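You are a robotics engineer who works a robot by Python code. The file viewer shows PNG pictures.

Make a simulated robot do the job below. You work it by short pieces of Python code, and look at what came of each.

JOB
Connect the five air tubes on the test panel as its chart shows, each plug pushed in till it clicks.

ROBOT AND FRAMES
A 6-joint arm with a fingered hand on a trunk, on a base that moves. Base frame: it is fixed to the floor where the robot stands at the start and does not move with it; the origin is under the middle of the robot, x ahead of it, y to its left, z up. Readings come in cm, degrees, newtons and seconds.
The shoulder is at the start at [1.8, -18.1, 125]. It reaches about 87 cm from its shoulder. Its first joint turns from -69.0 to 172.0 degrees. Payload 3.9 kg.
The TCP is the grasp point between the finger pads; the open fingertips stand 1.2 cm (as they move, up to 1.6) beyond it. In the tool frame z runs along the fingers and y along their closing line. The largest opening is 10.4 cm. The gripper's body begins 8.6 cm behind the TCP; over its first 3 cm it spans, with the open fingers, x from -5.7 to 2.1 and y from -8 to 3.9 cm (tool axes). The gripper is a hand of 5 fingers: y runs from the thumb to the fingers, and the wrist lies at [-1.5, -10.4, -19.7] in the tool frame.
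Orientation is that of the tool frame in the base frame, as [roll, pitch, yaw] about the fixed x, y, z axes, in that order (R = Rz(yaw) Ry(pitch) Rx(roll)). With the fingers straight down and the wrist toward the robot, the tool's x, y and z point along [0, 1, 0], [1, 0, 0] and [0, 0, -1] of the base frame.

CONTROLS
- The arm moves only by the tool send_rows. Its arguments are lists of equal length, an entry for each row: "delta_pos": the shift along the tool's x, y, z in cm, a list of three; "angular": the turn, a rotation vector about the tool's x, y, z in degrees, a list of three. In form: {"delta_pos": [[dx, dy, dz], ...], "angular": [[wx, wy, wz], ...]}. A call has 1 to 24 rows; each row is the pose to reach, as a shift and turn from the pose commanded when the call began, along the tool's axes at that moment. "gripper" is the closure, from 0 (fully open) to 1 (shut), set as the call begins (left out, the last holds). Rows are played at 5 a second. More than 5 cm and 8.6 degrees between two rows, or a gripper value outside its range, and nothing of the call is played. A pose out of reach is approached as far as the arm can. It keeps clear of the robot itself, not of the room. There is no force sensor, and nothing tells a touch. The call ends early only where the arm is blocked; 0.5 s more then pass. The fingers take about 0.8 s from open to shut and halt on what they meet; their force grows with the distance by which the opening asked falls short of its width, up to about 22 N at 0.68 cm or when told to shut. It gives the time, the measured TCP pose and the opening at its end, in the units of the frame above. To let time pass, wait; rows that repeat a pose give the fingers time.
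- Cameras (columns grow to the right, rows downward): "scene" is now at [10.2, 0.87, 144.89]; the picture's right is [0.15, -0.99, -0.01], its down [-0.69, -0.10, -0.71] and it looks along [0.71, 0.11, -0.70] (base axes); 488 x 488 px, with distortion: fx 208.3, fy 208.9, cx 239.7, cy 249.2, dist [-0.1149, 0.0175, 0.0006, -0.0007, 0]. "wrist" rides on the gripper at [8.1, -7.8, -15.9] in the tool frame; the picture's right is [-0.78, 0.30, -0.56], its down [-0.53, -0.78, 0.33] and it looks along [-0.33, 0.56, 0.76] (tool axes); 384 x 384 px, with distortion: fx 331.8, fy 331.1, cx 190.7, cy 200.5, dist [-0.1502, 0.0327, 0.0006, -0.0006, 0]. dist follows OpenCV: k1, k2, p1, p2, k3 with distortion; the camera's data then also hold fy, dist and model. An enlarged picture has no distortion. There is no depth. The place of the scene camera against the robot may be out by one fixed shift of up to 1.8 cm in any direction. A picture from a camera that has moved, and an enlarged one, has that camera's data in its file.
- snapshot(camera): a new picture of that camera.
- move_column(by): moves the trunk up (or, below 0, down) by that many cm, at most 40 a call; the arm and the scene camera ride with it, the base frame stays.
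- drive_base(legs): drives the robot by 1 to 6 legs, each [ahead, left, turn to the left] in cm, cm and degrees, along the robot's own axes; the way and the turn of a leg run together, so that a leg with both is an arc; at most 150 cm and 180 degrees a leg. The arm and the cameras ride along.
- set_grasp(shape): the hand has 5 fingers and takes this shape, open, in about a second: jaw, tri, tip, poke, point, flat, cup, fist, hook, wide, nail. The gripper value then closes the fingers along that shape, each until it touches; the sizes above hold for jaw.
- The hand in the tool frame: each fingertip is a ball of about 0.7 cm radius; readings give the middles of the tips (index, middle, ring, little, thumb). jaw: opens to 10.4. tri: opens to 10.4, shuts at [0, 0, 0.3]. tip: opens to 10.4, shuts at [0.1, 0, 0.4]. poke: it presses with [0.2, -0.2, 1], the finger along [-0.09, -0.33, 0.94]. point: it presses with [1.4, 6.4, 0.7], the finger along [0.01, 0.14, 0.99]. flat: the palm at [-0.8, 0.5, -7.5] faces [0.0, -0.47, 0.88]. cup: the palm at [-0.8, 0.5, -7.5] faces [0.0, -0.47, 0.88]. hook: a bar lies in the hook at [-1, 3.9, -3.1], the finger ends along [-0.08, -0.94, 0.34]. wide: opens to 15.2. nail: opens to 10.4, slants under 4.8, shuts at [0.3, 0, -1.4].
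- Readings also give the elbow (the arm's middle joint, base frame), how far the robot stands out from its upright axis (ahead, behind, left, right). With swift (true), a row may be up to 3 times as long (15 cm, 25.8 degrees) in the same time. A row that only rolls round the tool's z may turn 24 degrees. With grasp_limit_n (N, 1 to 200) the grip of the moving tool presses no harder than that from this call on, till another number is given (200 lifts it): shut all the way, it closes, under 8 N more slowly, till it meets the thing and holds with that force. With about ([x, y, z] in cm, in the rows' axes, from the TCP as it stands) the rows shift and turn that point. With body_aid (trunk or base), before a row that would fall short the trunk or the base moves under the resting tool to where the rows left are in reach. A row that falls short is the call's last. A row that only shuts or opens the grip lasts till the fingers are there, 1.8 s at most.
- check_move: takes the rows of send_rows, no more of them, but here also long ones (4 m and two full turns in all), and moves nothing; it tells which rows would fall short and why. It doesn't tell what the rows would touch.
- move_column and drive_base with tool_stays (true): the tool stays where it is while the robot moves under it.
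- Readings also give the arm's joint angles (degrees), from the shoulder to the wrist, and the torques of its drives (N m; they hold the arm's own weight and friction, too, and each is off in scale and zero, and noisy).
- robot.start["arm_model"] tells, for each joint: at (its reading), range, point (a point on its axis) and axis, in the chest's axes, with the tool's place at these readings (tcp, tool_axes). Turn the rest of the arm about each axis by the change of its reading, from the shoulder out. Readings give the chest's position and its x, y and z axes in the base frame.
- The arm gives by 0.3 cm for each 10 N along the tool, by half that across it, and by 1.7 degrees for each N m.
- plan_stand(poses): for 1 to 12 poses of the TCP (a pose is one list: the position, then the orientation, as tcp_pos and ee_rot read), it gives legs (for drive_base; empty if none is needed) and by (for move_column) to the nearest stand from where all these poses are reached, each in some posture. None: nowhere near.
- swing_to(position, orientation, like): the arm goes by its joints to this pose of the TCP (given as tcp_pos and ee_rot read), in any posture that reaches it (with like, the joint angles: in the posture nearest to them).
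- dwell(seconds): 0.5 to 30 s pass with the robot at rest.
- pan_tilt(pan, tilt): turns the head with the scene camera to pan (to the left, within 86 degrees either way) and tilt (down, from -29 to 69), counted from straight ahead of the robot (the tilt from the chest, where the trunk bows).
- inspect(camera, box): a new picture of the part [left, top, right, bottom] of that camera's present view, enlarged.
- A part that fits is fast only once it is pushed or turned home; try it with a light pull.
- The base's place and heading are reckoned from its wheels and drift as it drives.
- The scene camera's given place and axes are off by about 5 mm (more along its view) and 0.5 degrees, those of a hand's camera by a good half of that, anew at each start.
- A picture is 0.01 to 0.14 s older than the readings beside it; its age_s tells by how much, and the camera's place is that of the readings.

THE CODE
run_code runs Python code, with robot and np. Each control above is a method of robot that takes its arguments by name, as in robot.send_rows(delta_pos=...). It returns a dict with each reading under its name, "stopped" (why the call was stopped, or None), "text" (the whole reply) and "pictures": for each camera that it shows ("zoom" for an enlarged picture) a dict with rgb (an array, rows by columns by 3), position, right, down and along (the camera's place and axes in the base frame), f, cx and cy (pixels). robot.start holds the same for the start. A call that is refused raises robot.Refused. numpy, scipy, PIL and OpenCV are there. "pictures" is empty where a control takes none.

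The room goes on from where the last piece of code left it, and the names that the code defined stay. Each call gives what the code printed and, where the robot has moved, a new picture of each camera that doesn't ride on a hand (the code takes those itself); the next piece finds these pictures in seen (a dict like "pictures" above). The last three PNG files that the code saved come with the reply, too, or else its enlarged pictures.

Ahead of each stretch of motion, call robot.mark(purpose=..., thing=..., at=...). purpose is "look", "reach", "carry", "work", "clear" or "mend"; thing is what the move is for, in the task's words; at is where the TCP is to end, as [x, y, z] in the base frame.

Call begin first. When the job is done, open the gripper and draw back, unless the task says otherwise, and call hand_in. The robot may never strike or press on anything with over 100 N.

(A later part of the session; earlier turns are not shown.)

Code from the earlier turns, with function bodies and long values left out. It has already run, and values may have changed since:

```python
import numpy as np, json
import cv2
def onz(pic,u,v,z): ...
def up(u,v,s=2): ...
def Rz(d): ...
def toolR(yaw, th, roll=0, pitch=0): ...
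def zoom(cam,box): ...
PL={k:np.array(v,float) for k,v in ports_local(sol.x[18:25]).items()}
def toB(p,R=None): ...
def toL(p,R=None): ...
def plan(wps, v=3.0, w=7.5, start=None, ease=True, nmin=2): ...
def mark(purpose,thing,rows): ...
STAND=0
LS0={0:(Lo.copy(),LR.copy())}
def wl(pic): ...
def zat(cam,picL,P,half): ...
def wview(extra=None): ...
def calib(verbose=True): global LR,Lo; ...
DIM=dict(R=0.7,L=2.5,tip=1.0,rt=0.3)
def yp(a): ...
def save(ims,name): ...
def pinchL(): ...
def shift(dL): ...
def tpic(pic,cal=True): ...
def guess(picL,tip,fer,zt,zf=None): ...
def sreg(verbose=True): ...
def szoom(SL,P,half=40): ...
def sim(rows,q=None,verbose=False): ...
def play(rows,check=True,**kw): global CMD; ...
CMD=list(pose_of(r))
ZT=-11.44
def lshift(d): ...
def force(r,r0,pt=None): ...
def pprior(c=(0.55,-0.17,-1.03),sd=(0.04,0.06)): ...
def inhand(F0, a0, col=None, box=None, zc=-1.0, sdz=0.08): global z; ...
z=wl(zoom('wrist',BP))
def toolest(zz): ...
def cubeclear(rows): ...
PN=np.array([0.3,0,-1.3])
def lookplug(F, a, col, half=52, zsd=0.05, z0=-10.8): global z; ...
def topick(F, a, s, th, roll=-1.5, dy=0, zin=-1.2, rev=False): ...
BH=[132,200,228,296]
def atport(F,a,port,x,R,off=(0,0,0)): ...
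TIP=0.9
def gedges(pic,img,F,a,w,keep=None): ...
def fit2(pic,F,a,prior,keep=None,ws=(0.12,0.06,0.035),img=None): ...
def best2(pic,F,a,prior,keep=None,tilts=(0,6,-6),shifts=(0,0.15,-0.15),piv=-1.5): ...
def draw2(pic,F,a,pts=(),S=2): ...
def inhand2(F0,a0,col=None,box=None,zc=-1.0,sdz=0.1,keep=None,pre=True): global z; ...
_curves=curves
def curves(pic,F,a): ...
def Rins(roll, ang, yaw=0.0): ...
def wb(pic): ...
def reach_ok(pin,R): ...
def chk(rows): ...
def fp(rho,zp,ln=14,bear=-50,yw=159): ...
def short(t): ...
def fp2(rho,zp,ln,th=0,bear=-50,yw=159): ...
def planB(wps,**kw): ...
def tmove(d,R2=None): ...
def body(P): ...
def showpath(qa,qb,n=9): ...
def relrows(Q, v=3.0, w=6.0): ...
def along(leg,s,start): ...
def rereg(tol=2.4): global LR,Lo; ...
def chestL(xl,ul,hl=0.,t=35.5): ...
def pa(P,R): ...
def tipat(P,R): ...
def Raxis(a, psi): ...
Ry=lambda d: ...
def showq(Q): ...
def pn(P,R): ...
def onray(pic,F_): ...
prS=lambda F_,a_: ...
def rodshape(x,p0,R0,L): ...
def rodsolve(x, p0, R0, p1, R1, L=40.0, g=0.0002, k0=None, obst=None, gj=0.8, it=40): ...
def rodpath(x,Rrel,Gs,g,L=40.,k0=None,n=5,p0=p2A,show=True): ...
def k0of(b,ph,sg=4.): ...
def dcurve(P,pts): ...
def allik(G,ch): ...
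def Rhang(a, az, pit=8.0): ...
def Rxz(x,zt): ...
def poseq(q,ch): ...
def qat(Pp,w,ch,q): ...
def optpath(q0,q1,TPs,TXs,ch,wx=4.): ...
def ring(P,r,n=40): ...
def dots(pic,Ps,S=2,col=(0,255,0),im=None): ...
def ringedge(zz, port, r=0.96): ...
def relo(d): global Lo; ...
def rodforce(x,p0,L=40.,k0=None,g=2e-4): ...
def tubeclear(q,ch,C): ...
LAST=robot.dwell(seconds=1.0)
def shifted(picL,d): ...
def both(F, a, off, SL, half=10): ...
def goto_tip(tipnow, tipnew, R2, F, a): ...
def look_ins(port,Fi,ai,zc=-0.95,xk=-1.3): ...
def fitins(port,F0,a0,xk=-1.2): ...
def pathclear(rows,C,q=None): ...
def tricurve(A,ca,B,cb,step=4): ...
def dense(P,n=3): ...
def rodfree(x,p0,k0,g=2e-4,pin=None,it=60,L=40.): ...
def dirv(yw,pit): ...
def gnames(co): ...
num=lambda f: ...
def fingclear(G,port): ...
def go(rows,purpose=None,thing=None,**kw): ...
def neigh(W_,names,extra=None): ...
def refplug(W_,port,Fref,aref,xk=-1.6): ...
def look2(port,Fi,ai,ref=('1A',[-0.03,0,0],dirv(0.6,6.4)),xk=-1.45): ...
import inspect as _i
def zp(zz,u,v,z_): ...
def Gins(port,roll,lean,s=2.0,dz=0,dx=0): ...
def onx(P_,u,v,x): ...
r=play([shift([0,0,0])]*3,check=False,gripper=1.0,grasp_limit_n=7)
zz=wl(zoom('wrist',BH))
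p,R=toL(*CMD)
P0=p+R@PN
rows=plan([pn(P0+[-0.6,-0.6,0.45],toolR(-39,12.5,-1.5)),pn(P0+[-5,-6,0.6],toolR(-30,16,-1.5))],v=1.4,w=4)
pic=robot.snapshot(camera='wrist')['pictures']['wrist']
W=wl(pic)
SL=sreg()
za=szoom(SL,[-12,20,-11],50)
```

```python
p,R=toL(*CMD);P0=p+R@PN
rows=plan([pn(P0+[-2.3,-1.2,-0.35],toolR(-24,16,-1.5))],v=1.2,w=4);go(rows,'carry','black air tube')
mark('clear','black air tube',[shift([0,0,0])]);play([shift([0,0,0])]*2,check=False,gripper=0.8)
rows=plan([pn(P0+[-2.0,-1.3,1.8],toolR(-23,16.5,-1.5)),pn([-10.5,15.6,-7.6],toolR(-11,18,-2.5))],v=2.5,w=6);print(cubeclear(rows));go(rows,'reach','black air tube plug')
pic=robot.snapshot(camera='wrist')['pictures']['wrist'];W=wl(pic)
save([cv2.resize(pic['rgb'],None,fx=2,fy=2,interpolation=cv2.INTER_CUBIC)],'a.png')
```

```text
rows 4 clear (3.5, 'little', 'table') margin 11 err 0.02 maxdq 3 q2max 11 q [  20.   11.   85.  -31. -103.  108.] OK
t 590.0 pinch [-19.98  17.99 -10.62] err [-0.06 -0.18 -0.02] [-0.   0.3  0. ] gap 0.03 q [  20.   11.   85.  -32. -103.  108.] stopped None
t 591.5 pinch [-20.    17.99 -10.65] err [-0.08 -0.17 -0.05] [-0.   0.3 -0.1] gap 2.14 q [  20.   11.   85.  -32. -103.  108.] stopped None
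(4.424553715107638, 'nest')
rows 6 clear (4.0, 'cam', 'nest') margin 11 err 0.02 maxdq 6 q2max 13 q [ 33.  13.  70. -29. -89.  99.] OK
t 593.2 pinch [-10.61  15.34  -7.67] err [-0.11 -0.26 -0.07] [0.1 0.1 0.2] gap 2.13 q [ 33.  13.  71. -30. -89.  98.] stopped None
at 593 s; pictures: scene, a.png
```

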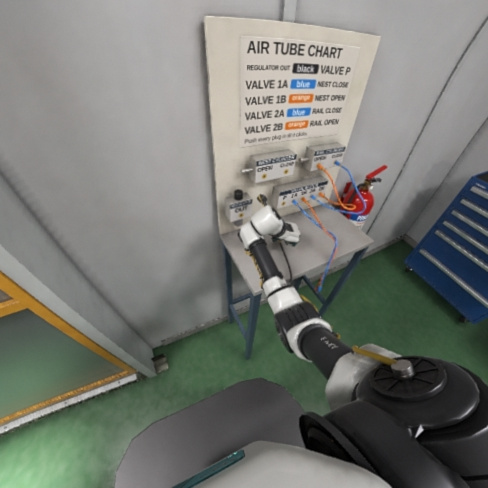

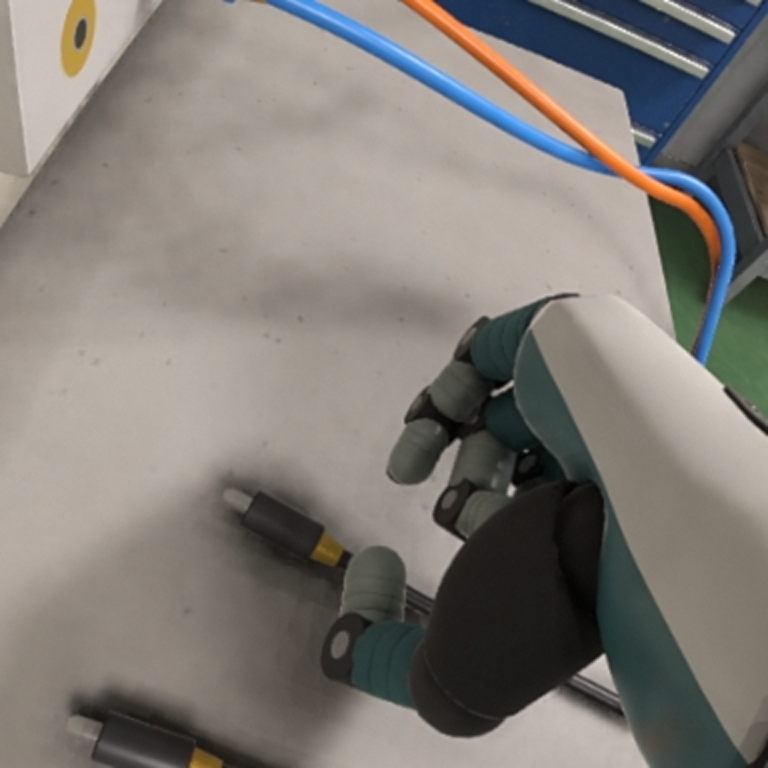

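```python
wview();calib();pic=robot.snapshot(camera='wrist')['pictures']['wrist'];W=wl(pic)
F1,a1=guess(W,(226,496),(330,551),-10.8);F2,a2=guess(W,(70,724),(207,764),-10.8);print(F1,yp(a1),F2,yp(a2))
F1,a1=lookplug(F1,a1,'k',half=45);print(LAST['fingertips'],DIM)
Gp=topick(F1,a1,1.9,18,roll=-2.5,zin=-1.17);print(Gp[0]+Gp[1]@PN,cubeclear([toB(*Gp)]))
save([z['im']],'a.png')
```

```text
ports seen ['P']
views 25 rms 0.40 dt [-0.086 -0.376 -0.254] [0.039 0.029 0.036] dr [-0.38  -0.071 -0.035] s 0.0025 
 Lo [67.105  6.909 97.719] [0.12  0.186 0.161] [ 0.218 -0.051 -6.338] last e [ 0.  0. -0.] [ 0.    -0.     0.001]
[ -6.588  14.486 -10.8  ] [-15.813   0.   ] [ -4.164  21.533 -10.8  ] [-4.966  0.   ]
plug [ -6.52  14.33 -10.97] [-15.4   3.7] n 32 | tool F [ 3.13 -0.26  2.94] [0.966 0.082 0.246] at pinch [ 0.3  -0.5   2.22]
[[0.28, 1.81, -1.35], [-0.89, -0.5, -4.69], [-2.48, -0.68, -5.53], [-3.58, -0.73, -6.12], [0.3, -1.81, -1.55]] {'R': 0.642, 'L': 2.4, 'tip': 0.9, 'rt': 0.3, 'fil': 0.075}
[ -8.206  15.166 -11.137] (1.5456502270179973, 'reg')
at 593 s; pictures: a.png
```

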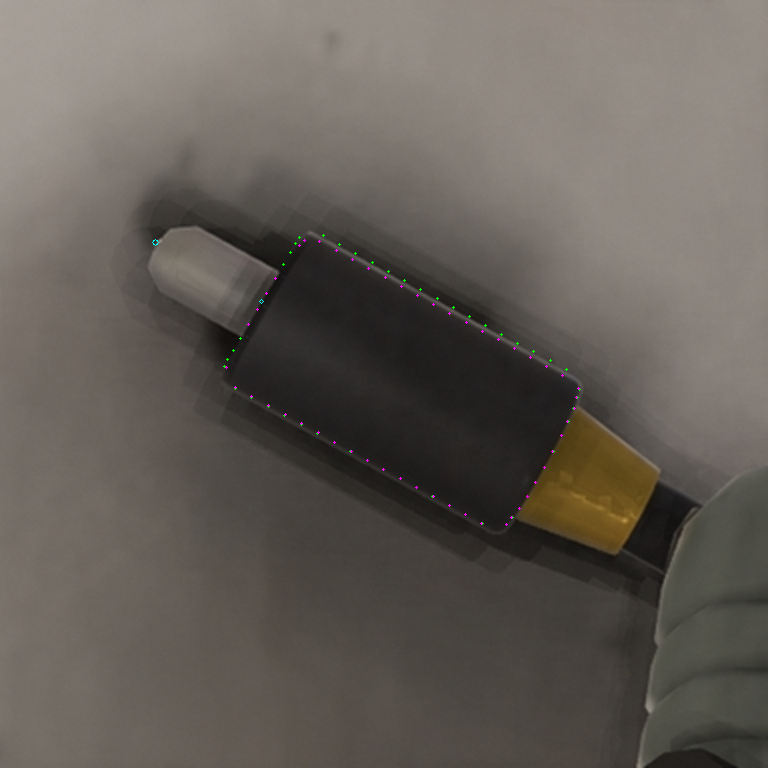

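```python
src=_i.getsource(calib).replace("list(x[7+4*i:10+4*i]/3)","list(x[7+4*i:10+4*i]/[3,3,0.06 if sk[i]>=15 else 3])")
exec(src)
LS0[STAND]=(np.r_[LS0[STAND][0][:2],97.36],LS0[STAND][1]);calib()
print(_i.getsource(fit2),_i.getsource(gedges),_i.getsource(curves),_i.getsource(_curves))
pic=robot.snapshot(camera='wrist')['pictures']['wrist'];W=wl(pic)
F1,a1=guess(W,(226,496),(330,551),-10.8)
zz=wl(zat('wrist',W,F1-a1,45))
for sdz in (0.05,2):
    b=best2(zz,F1,a1,lambda F,a:np.r_[(F[2]+10.8)/sdz,a[2]/0.03]);print(b[0].round(2),np.round(yp(b[1]),1),round(b[2]))
save([draw2(zz,b[0],b[1])],'a.png')
```

```text
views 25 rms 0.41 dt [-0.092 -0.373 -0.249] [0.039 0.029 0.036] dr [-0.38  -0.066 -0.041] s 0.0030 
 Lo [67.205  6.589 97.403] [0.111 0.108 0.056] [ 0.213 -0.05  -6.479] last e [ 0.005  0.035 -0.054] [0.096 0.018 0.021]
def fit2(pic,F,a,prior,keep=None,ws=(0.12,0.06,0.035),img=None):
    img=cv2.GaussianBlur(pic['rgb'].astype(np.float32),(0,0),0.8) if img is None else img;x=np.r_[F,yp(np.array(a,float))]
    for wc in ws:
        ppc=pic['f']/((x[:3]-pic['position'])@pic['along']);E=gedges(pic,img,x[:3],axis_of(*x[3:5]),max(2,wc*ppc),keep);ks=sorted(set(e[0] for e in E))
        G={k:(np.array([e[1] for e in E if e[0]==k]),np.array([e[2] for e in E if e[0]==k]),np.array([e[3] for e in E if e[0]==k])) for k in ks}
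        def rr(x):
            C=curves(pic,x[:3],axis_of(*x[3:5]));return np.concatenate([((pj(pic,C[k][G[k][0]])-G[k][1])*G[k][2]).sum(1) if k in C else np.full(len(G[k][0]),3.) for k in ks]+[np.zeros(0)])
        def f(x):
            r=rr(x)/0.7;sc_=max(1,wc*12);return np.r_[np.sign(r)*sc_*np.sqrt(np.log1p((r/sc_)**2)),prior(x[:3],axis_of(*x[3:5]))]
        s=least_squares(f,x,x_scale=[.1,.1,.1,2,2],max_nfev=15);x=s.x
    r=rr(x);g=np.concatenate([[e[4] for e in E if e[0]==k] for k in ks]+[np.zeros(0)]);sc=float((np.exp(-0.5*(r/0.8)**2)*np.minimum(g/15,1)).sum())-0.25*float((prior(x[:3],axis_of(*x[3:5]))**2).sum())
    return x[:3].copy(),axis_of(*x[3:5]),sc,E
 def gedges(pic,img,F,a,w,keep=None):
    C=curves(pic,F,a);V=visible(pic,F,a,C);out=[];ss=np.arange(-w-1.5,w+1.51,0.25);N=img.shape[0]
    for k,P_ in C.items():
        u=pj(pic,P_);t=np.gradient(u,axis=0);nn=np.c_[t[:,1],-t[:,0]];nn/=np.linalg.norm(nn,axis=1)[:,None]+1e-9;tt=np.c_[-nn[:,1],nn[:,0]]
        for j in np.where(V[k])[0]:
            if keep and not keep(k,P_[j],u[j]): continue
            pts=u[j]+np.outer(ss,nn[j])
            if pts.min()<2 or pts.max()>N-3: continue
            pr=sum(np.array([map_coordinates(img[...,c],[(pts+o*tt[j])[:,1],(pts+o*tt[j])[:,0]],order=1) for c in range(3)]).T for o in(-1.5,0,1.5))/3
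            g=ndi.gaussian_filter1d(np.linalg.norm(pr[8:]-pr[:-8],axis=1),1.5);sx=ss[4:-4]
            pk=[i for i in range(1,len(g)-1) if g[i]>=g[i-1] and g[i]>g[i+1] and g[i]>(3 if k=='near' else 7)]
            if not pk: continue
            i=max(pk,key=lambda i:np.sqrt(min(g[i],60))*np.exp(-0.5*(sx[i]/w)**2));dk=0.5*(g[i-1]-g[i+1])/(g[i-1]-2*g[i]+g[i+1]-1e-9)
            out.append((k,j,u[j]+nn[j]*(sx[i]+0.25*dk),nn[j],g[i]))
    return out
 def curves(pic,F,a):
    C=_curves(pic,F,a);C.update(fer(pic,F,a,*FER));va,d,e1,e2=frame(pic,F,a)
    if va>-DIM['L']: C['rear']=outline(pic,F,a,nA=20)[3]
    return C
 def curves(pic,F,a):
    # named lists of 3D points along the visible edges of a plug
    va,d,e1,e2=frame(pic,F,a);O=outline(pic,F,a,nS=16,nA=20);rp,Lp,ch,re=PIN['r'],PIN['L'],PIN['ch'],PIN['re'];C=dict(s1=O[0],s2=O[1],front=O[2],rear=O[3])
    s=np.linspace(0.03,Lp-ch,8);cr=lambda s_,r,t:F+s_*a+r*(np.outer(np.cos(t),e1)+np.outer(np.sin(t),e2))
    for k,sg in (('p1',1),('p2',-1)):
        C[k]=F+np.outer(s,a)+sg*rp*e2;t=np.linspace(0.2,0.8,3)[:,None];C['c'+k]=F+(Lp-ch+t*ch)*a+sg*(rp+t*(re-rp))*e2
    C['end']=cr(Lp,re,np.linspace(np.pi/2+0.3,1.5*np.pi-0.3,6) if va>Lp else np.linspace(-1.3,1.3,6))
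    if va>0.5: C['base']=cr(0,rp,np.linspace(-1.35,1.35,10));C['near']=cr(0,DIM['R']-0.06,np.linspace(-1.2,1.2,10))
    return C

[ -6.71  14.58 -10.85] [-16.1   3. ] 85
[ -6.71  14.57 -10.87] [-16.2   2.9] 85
at 593 s; pictures: a.png
```

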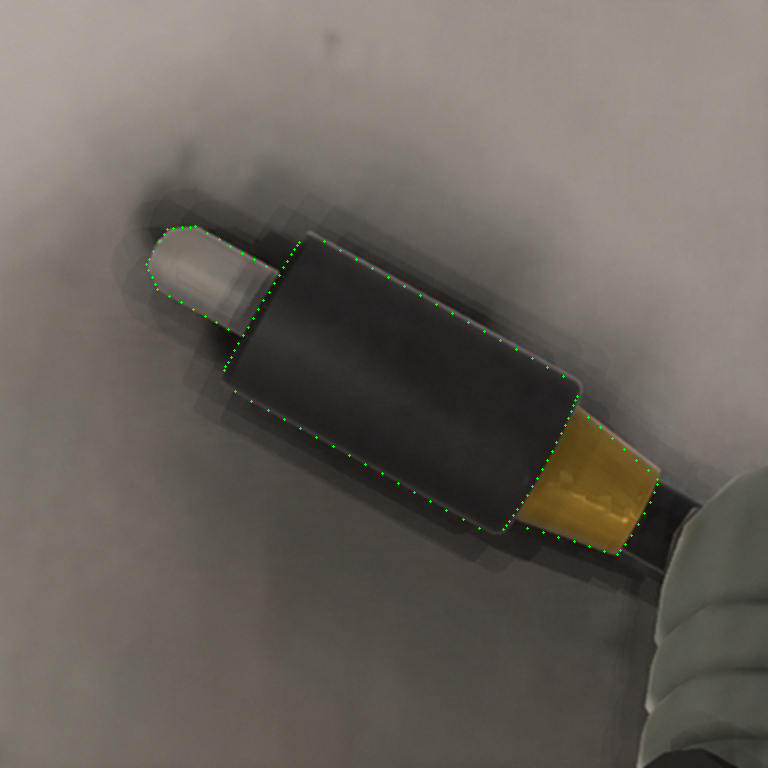

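```python
def lookplug2(F,a,half=45,sdz=0.3,z0=-10.85,box=None):
    global z
    pic=robot.snapshot(camera='wrist')['pictures']['wrist'];z=wl(zoom('wrist',box) if box else zat('wrist',wl(pic),F-a,half));best=None;lf=np.cross([0,0,1],a)
    for d_ in (0,0.2,-0.2):
        b=best2(z,F+d_*lf,a,lambda F_,a_:np.r_[(F_[2]-z0)/sdz,a_[2]/0.04],tilts=(0,5,-5))
        if best is None or b[2]>best[2]: best=b
    F_,a_=best[:2];pt,Rt=toolest(z);Ft_,at_=Rt.T@(F_-pt),Rt.T@a_;x=Ft_+at_*(PN[0]-Ft_[0])/at_[0]
    print('plug',F_.round(2),np.round(yp(a_),1),'score %.0f'%best[2],'| tool F',Ft_.round(2),at_.round(3),'at pinch',x.round(2));z['im']=draw2(z,F_,a_);lookplug.pose=(pt,Rt);lookplug.x=x;lookplug.t=(Ft_,at_);return F_,a_
F1,a1=lookplug2(b[0],b[1])
Gp=topick(F1,a1,1.9,18,roll=-2.5,zin=-1.17);print(Gp[0]+Gp[1]@PN,cubeclear([toB(*Gp)]))
rows=plan([(Gp[0]+[-0.2,0,1.4],Gp[1]),(Gp[0]+[0,0,0.2],Gp[1])],v=1.4,w=4);Tq0=LAST['joint torques'];go(rows,'reach','black air tube plug')
F1,a1=lookplug2(F1,a1,box=BH);print(LAST['fingertips'],force(LAST,Tq0))
save([z['im']],'a.png')
```

```text
plug [ -6.71  14.57 -10.87] [-16.    3.1] score 85 | tool F [ 3.05 -0.22  3.14] [0.962 0.094 0.256] at pinch [ 0.3  -0.49  2.41]
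[ -8.394  15.429 -11.015] (1.6370318459516051, 'reg')
rows 4 clear (0.6, 'cam', 'reg') margin 27 err 0.01 maxdq 7 q2max 13 q [ 39.  11.  54. -33. -83. 108.] OK
t 594.5 pinch [ -8.42  15.31 -10.75] err [-0.02 -0.12  0.07] [ 0.2 -0.1  0.3] gap 2.13 q [ 38.  11.  56. -33. -84. 107.] stopped None
plug [ -6.62  14.65 -10.91] [-16.3   2.2] score 92 | tool F [ 1.98  0.08 -0.43] [0.962 0.007 0.274] at pinch [ 0.3   0.07 -0.91]
[[0.28, 1.81, -1.35], [-0.89, -0.5, -4.69], [-2.48, -0.68, -5.53], [-3.58, -0.73, -6.12], [0.28, -1.68, -1.57]] (array([-0.2,  2.1, -1.9]), array([ 1.5, -0.2, -1. , -0. , -0.1, -0. ]))
at 595 s; pictures: scene, a.png
```

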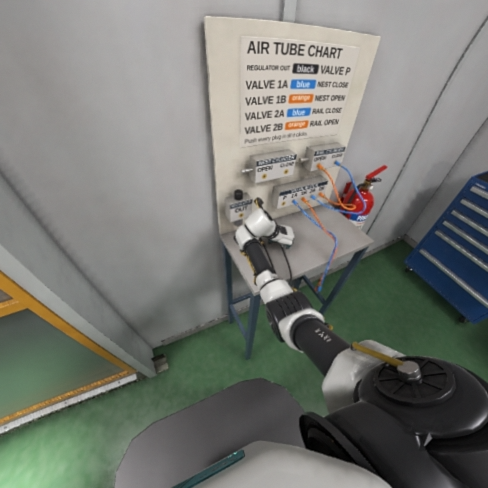

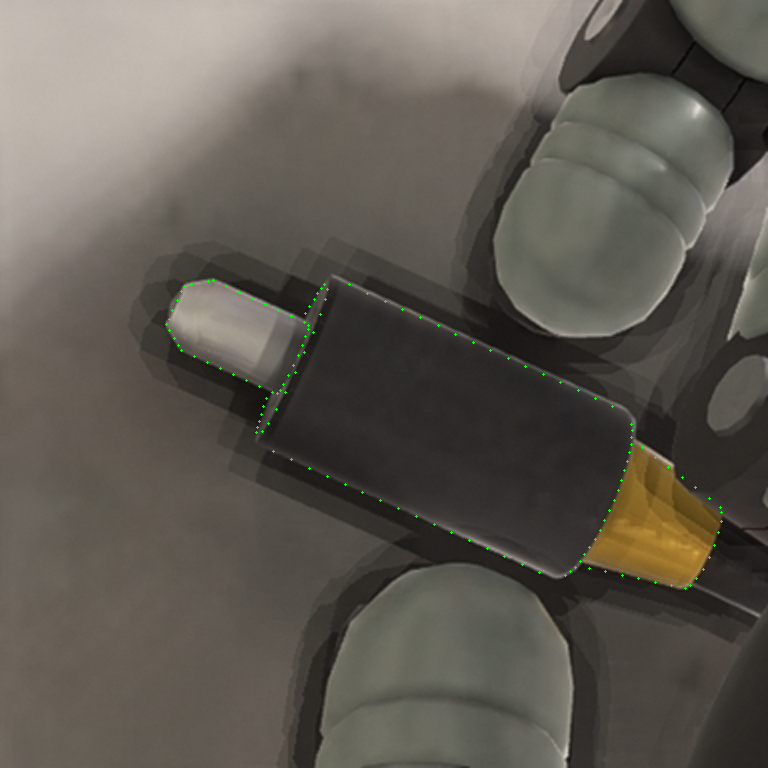

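```python
Gp=topick(F1,a1,1.9,19.5,roll=-2.5,zin=-1.16);print(Gp[0]+Gp[1]@PN-pinchL()[0])
Tq0=LAST['joint torques'];play(plan([Gp],v=0.5),check=False)
F1,a1=lookplug2(F1,a1,box=BH);print(LAST['fingertips'],force(LAST,Tq0))
save([z['im']],'a.png')
```

```text
[-0.088  0.017 -0.31 ]
t 595.3 pinch [ -8.48  15.34 -10.74] err [0.02 0.01 0.32] [ 0.2 -0.  -0. ] gap 2.14 q [ 38.  11.  56. -33. -84. 108.] stopped None
plug [ -6.73  14.68 -11.08] [-16.1   2.4] score 94 | tool F [ 1.96  0.02 -0.35] [ 0.956 -0.004  0.293] at pinch [ 0.3   0.03 -0.86]
[[0.28, 1.81, -1.35], [-0.89, -0.5, -4.69], [-2.48, -0.68, -5.53], [-3.58, -0.73, -6.12], [0.28, -1.68, -1.57]] (array([ 0.8, -3.3, -5. ]), array([-0.3,  0.2,  0.3,  0. ,  0. , -0.1]))
at 595 s; pictures: scene, a.png
```

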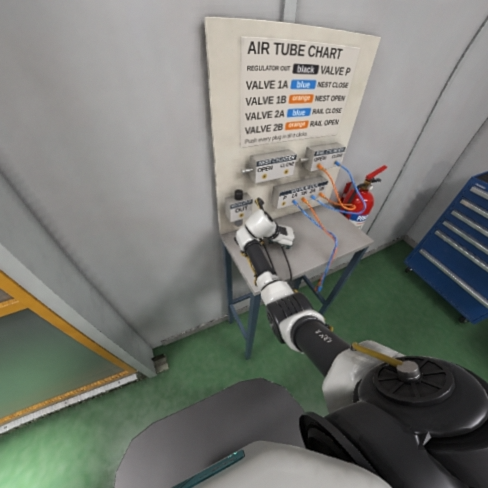

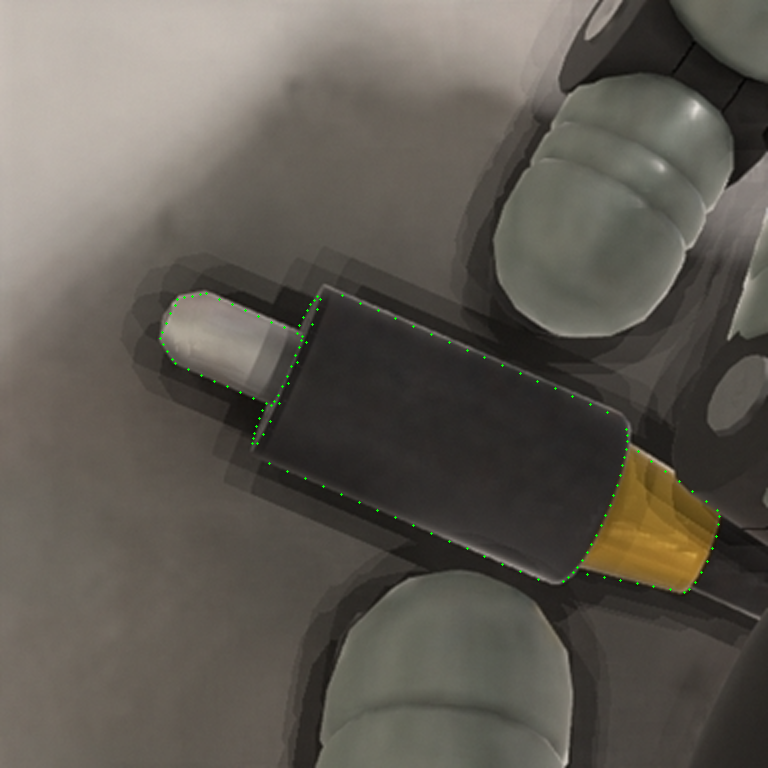

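```python
mark('reach','black air tube plug',[shift([0,0,0.15])])
r=play([shift([0,0,0.15])]*3,check=False,gripper=1.0,grasp_limit_n=8);print(r['fingertips'])
Fi,ai=inhand2(*lookplug.t,pre=False,sdz=0.3);i1=z['im']
save([i1],'a.png')
```

```text
t 596.4 pinch [ -8.47  15.15 -10.76] err [ 0.03 -0.17  0.15] [0.2 0.2 0. ] gap 1.06 q [ 38.  11.  56. -33. -84. 108.] stopped None
[[0.46, 0.97, -1.46], [-0.77, -0.29, -4.99], [-2.55, -0.72, -5.85], [-3.59, -0.76, -6.41], [0.4, -1.37, -1.71]]
hand F [ 2.06 -0.09 -0.54] [ 0.957 -0.003  0.289] score 77 zc -0.98 | tip by cam [ -5.9   14.43 -10.89] by tcp [ -5.75  14.46 -10.86] by cmd [ -5.78  14.63 -11.  ] [-16.2   2.2]
at 596 s; pictures: scene, a.png
```

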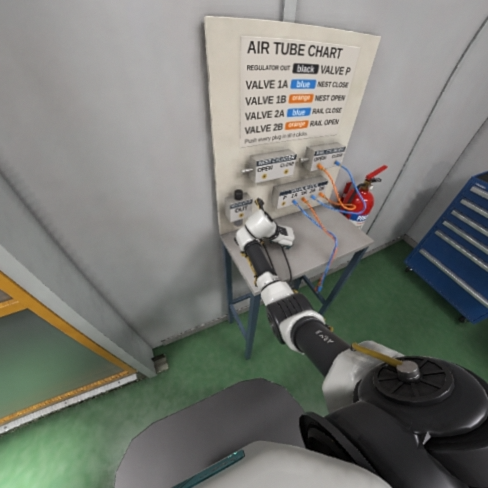

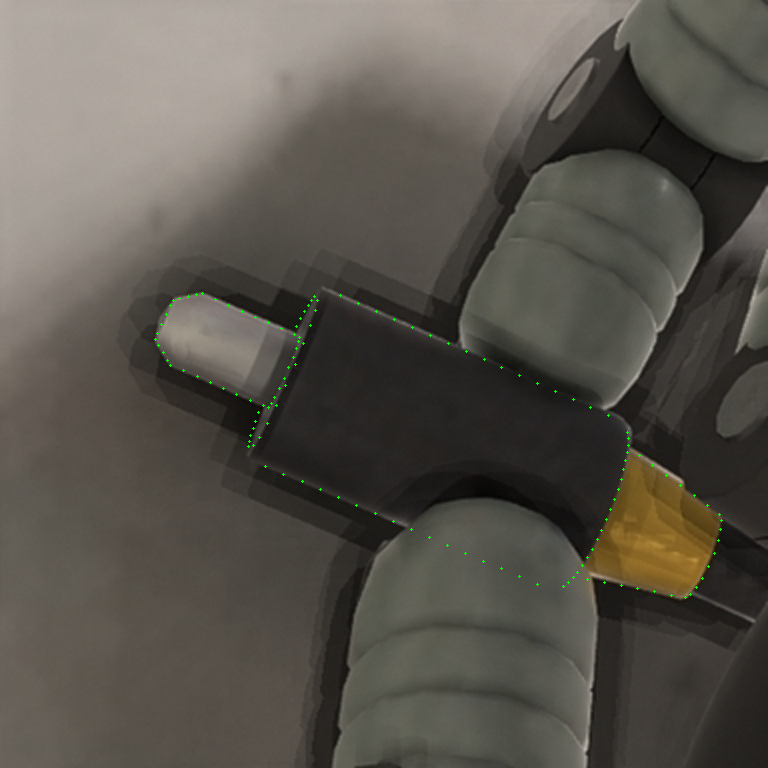

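```python
rows=plan([lshift([-0.3,0,2.0])],v=0.7);mark('carry','black air tube plug',rows);r=play(rows,check=False);print(r['fingertips'])
Fi,ai=inhand2(Fi,ai,pre=False,sdz=0.3);i1=z['im']
pic=robot.snapshot(camera='wrist')['pictures']['wrist']
save([i1,cv2.resize(pic['rgb'],None,fx=2,fy=2,interpolation=cv2.INTER_CUBIC)],'a.png')
```

```text
t 597.6 pinch [-8.93 15.16 -9.02] err [-0.13 -0.16 -0.11] [ 0.1  0.2 -0. ] gap 0.7 q [ 37.  12.  61. -33. -87. 106.] stopped None
[[0.3, 0.94, -1.3], [-0.77, -0.24, -5.51], [-2.43, -0.55, -6.3], [-3.58, -0.66, -6.85], [0.35, -1.3, -1.45]]
hand F [ 2.04 -0.14 -0.42] [ 0.966 -0.023  0.258] score 77 zc -0.84 | tip by cam [-6.19 14.46 -9.09] by tcp [-6.17 14.51 -9.22] by cmd [-6.05 14.68 -9.09] [-14.9   4.2]
at 598 s; pictures: scene, a.png
```

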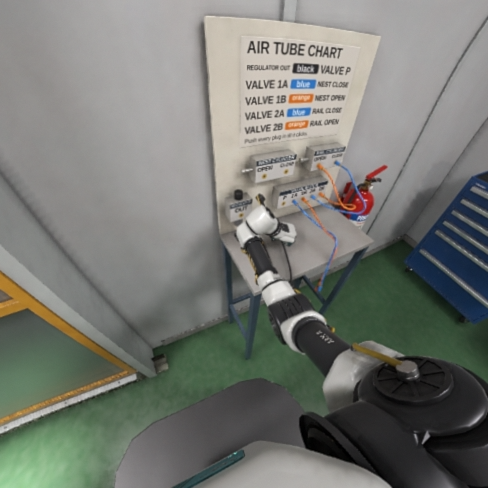

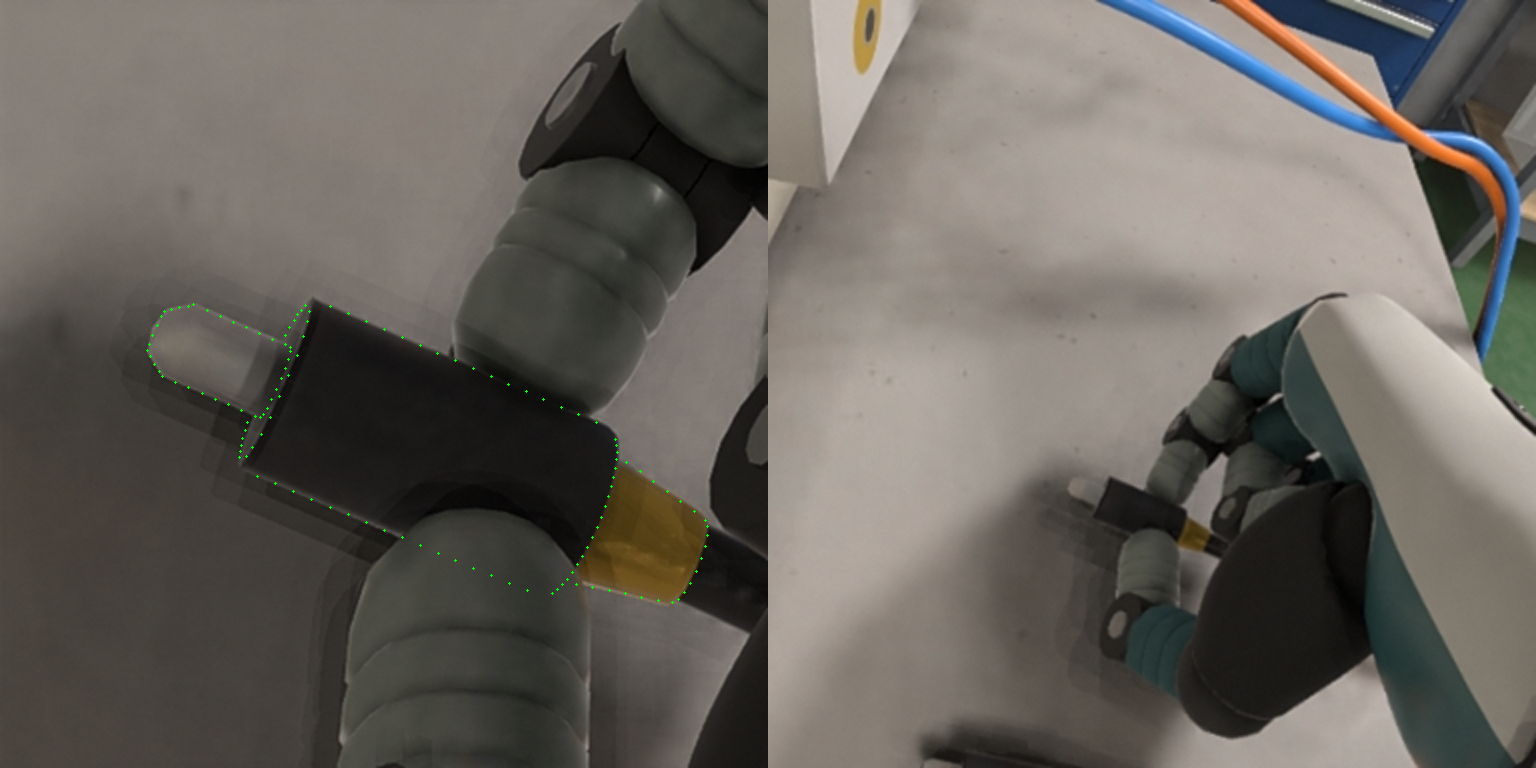

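```python
G1=pn([-8.8,13.2,-5.0],Rz(-6)@Rins(-14,24));G0=pn([-8.9,14.6,-7.5],Rz(-13)@Rins(-6,21.5))
rows=plan([G0,G1],v=1.3,w=3.5);print(cubeclear(rows));go(rows,'carry','black air tube plug');print(LAST['fingertips'])
Fi,ai=inhand2(Fi,ai,pre=False,sdz=0.3);i1=z['im'];SL=sreg();za=szoom(SL,[-12,16,-8],45)
save([i1,cv2.resize(za['rgb'],None,fx=1.6,fy=1.6,interpolation=cv2.INTER_CUBIC)],'a.png')
```

```text
(3.3908291551223426, 'nest')
rows 6 clear (2.4, 'cam', 'reg') margin 30 err 0.02 maxdq 2 q2max 14 q [ 31.  14.  70. -39. -78.  98.] OK
t 599.5 pinch [-8.84 12.95 -5.14] err [-0.04 -0.25 -0.14] [0.  0.2 0.2] gap 0.7 q [ 31.  14.  71. -39. -78.  98.] stopped None
[[0.3, 0.94, -1.3], [-0.77, -0.24, -5.51], [-2.43, -0.55, -6.3], [-3.58, -0.66, -6.85], [0.35, -1.3, -1.45]]
hand F [ 2.02 -0.06 -0.4 ] [0.97  0.007 0.243] score 89 zc -0.78 | tip by cam [-6.19 12.68 -4.96] by tcp [-6.02 12.72 -5.14] by cmd [-5.99 12.96 -4.98] [-3.8  9.6]
scene reg ['NC', 'NO', 'P', 'REG'] [-0.03  0.04  0.25] [0.12 0.07 0.22] rms 0.80
at 600 s; pictures: scene, a.png
```

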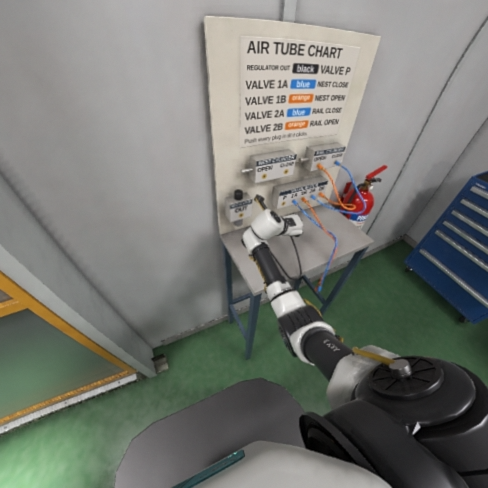

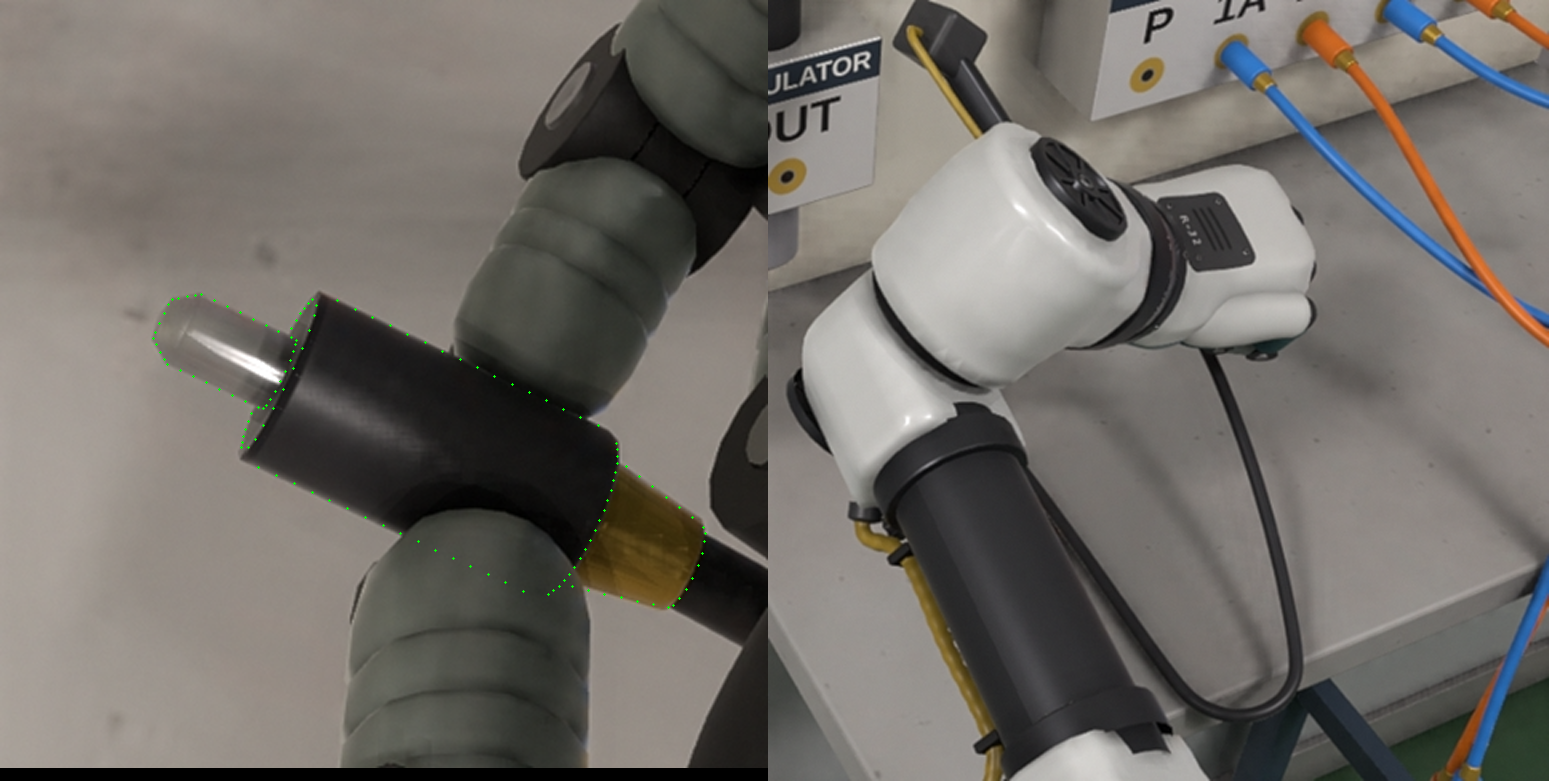

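```python
for x in (-2.4,-0.3,0.4,0.87):
    print('tip x',x)
    for roll in (-28,-30,-31,-32,-33,-34,-36):
        print('  %4d '%roll,' '.join('%5.1f %-5s'%cubeclear([toB(*atport(Fi,ai,'P',x,Rins(roll,l)))]) for l in (18,20,22,24,26)))
```

```text
tip x -2.4
   -28    0.9 nest    1.4 nest    2.0 nest    2.6 nest    3.2 nest 
   -30    1.3 nest    1.7 nest    2.2 nest    2.8 nest    3.3 nest 
   -31    1.6 nest    1.9 nest    2.4 nest    2.9 nest    3.4 nest 
   -32    1.9 nest    2.2 nest    2.6 nest    3.1 nest    3.6 nest 
   -33    2.1 knob    2.4 nest    2.8 nest    3.2 nest    3.7 nest 
   -34    1.9 knob    2.5 knob    3.0 nest    3.4 nest    3.9 nest 
   -36    1.7 knob    2.3 knob    2.9 knob    3.6 knob    4.1 reg  
tip x -0.3
   -28    0.2 nest    0.3 nest    0.4 nest    0.6 nest    1.1 nest 
   -30    0.6 nest    0.8 nest    0.9 nest    1.1 nest    1.5 nest 
   -31    0.4 knob    1.0 knob    1.2 nest    1.4 nest    1.7 nest 
   -32    0.3 knob    0.8 knob    1.4 knob    1.7 nest    2.0 nest 
   -33    0.2 knob    0.8 knob    1.3 knob    1.9 knob    2.3 nest 
   -34    0.1 knob    0.6 knob    1.2 knob    1.8 knob    2.3 knob 
   -36   -0.1 knob    0.3 knob    1.0 knob    1.5 knob    2.1 knob 
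tip x 0.4
   -28    0.1 nest    0.2 nest    0.3 nest    0.4 nest    0.6 nest 
   -30    0.5 nest    0.6 nest    0.7 nest    0.9 nest    1.1 nest 
   -31    0.2 knob    0.3 knob    0.9 knob    1.2 nest    1.4 nest 
   -32   -0.1 knob    0.3 knob    0.8 knob    1.3 knob    1.7 nest 
   -33   -0.3 knob    0.1 knob    0.7 knob    1.2 knob    1.8 knob 
   -34   -0.4 knob    0.0 knob    0.5 knob    1.1 knob    1.7 knob 
   -36   -0.6 knob   -0.2 knob    0.3 knob    0.9 knob    1.5 knob 
tip x 0.87
   -28    0.1 nest    0.1 nest    0.2 nest    0.3 nest    0.4 nest 
   -30    0.5 nest    0.5 nest    0.6 nest    0.8 nest    1.0 nest 
   -31    0.2 knob    0.2 knob    0.5 knob    1.0 knob    1.3 nest 
   -32   -0.1 knob   -0.1 knob    0.4 knob    0.9 knob    1.5 knob 
   -33   -0.3 knob   -0.2 knob    0.2 knob    0.8 knob    1.4 knob 
   -34   -0.5 knob   -0.3 knob    0.2 knob    0.7 knob    1.3 knob 
   -36   -0.8 knob   -0.4 knob   -0.0 knob    0.4 knob    1.0 knob 
at 600 s; pictures: none, as the robot has not moved
```

```python
R2=Rins(-31,22);G2=atport(Fi,ai,'P',-2.4,R2,off=(0,0.2,0.1));Gm=atport(Fi,ai,'P',-4.6,Rz(-2)@Rins(-25,23.5),off=(0,1.2,-1.6))
rows=plan([Gm,G2],v=1.3,w=3.5);print(cubeclear(rows));go(rows,'carry','black air tube plug');print(LAST['fingertips'])
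T0q=LAST['joint torques']
Fi,ai=inhand2(Fi,ai,pre=False,sdz=0.3);i1=z['im']
pic=robot.snapshot(camera='wrist')['pictures']['wrist'];W=wl(pic)
zz=wl(zat('wrist',W,PL['P'],32));off=ringedge(zz,'P');o2=neigh(W,['1A','1B'])
SL=sreg();za=szoom(SL,[-2,20,6],45)
save([i1,cv2.resize(pic['rgb'],None,fx=2,fy=2,interpolation=cv2.INTER_CUBIC)],'a.png');save([zz['rgb'],cv2.resize(za['rgb'],None,fx=2,fy=2,interpolation=cv2.INTER_CUBIC)],'b.png')
```

```text
(2.4357390113563033, 'nest')
rows 7 clear (2.2, 'cam', 'nest') margin 37 err 0.01 maxdq 3 q2max 16 q [ 37.  15.  59. -54. -68.  96.] OK
t 601.4 pinch [-5.31  9.66 -0.07] err [-0.08 -0.13 -0.26] [ 0.  -0.2  0.2] gap 0.7 q [ 36.  15.  60. -54. -68.  95.] stopped None
[[0.3, 0.94, -1.3], [-0.77, -0.24, -5.51], [-2.43, -0.55, -6.3], [-3.58, -0.66, -6.85], [0.35, -1.3, -1.45]]
hand F [ 2.04  0.09 -0.27] [0.947 0.089 0.309] score 27 zc -0.78 | tip by cam [-2.44  9.36 -0.19] by tcp [-2.41  9.39 -0.18] by cmd [-2.33  9.52  0.07] [-2.1  6.2]
P n 3589 offset at model distance [ 0.018 -0.002  0.009] radius at that distance 0.818 view [ 0.17 -0.82 -0.55]
1A [ 0.02 -0.16  0.01] [-4.3  0.2] 47
1B [-0.16  0.1   0.12] [-9.3 -1.2] 41
panel offset in this picture [-0.073  0.452  0.294] resid [-0.06  0.   -0.02  0.06 -0.    0.02]
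scene reg ['NC', 'NO', 'REG'] [-0.05  0.01  0.14] [0.2  0.05 0.19] rms 0.66
at 603 s; pictures: scene, a.png, b.png
```

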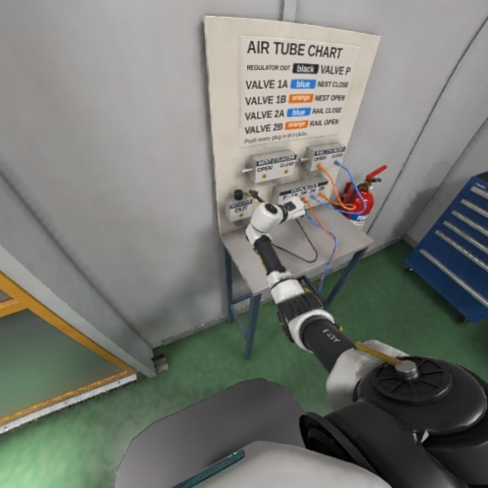

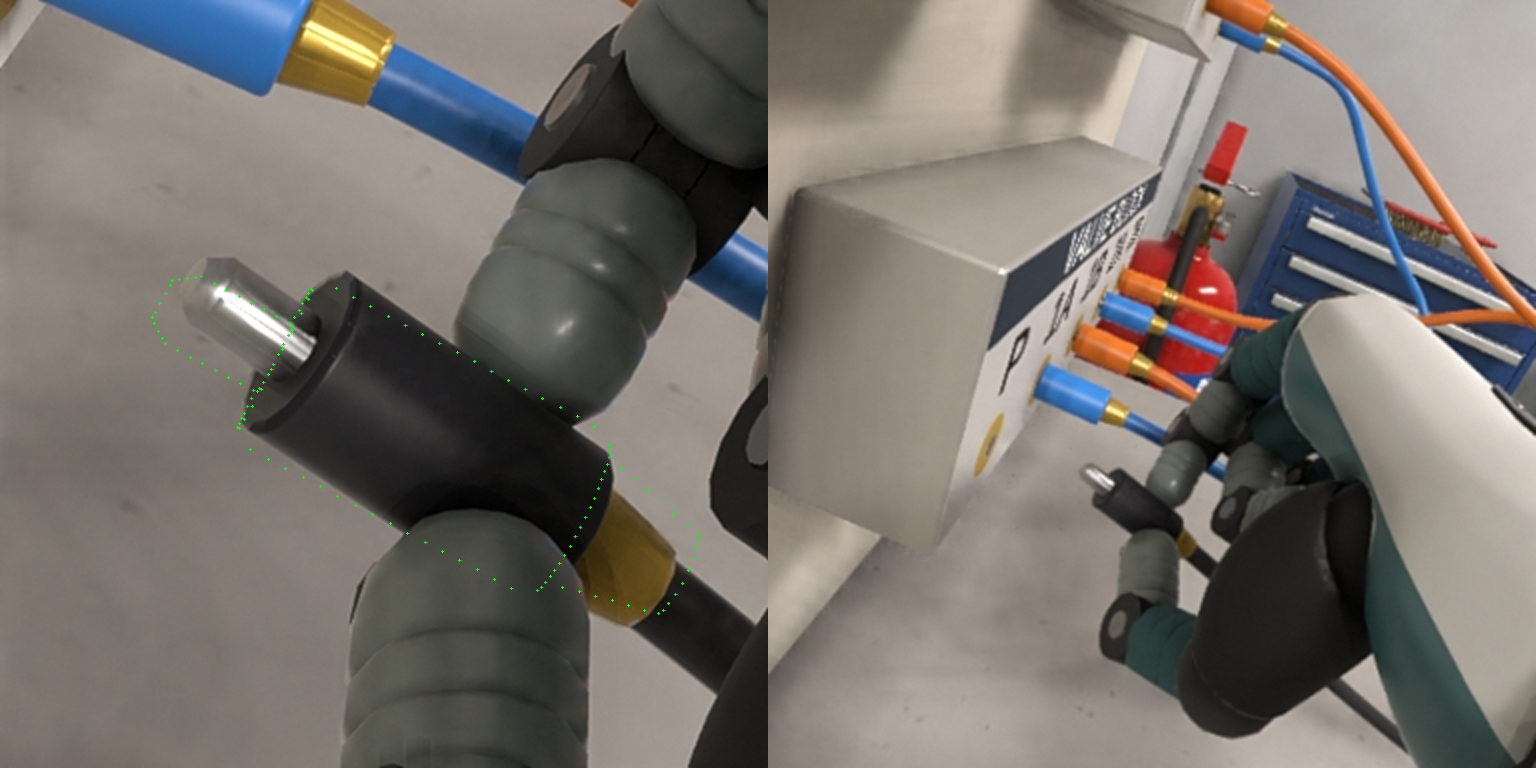

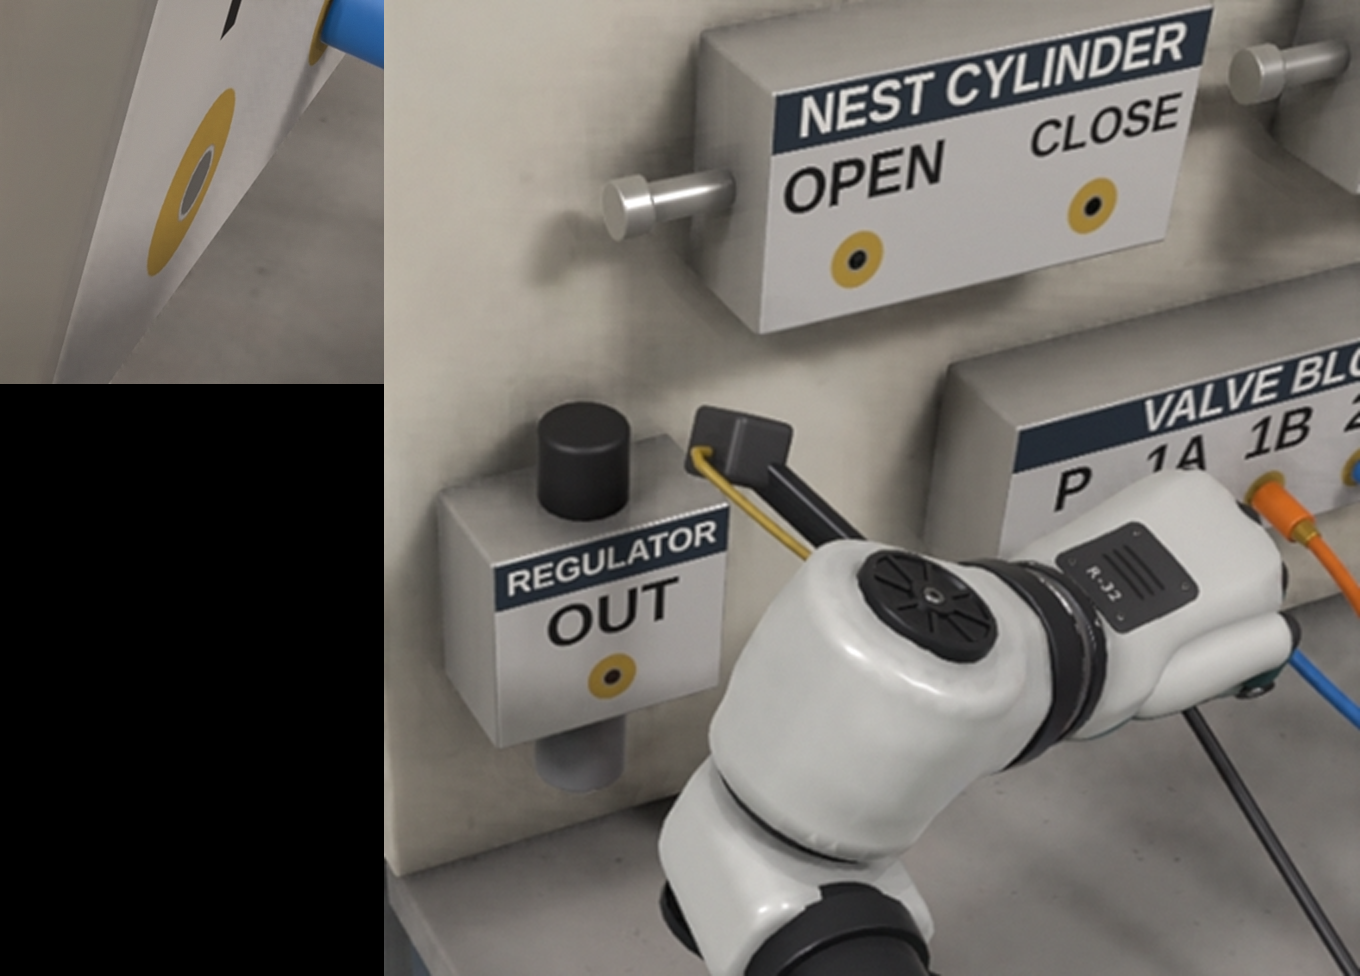

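```python
def inhand3(pits=(0,5,10,15),yaws=(0,5,10),zc=-0.85,s=1.7,sdz=0.25,keep=None):
    global z
    zr=zoom('wrist',BH);T_=tpic(zr);ft=np.array(LAST['fingertips']);inhand.zr=zr
    c=np.array([(ft[0,0]+ft[4,0])/2+0.16,(ft[0,1]+ft[4,1])/2+0.05,zc]);pr=pprior(c,(0.08,sdz));img=cv2.GaussianBlur(T_['rgb'].astype(np.float32),(0,0),0.8)
    z=wl(zr);pt,Rt=toolest(z);inhand.pose=(pt,Rt);k2=(lambda k,P_,u:keep(k,pt+Rt@P_,u)) if keep else None;res=[]
    for pi_ in pits:
        for ya in yaws:
            a_=dirv(ya,pi_)
            for ds in (0,0.15,-0.15): res.append(fit2(T_,c+(s+ds)*a_,a_,pr,k2,img=img))
    res.sort(key=lambda r:-r[2]);F_,a_,sc,E=res[0];t_=F_+TIP*a_;pc,Rc=toL(*CMD)
    print('hand F',F_.round(2),np.round(yp(a_),1),'score %.0f'%sc,'at pinch',(F_+a_*(c[0]-F_[0])/a_[0]).round(2),'| tip by cam',(pt+Rt@t_).round(2),'by cmd',(pc+Rc@t_).round(2),np.round(yp(Rt@a_),1))
    z['im']=draw2(T_,F_,a_);return F_,a_
Fi,ai=inhand3();save([z['im']],'a.png');print(LAST['fingertips'],robot.snapshot(camera='wrist')['text'][:400])
```

```text
hand F [ 2.14  0.01 -0.89] [ 3.8 -5.3] score 86 at pinch [ 0.48 -0.1  -0.74] | tip by cam [-2.64 10.    0.78] by cmd [-2.57 10.11  0.84] [11.8 25.2]
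[[0.3, 0.94, -1.3], [-0.77, -0.24, -5.51], [-2.43, -0.55, -6.3], [-3.58, -0.66, -6.85], [0.35, -1.3, -1.45]] taken
at 603 s; pictures: a.png
```

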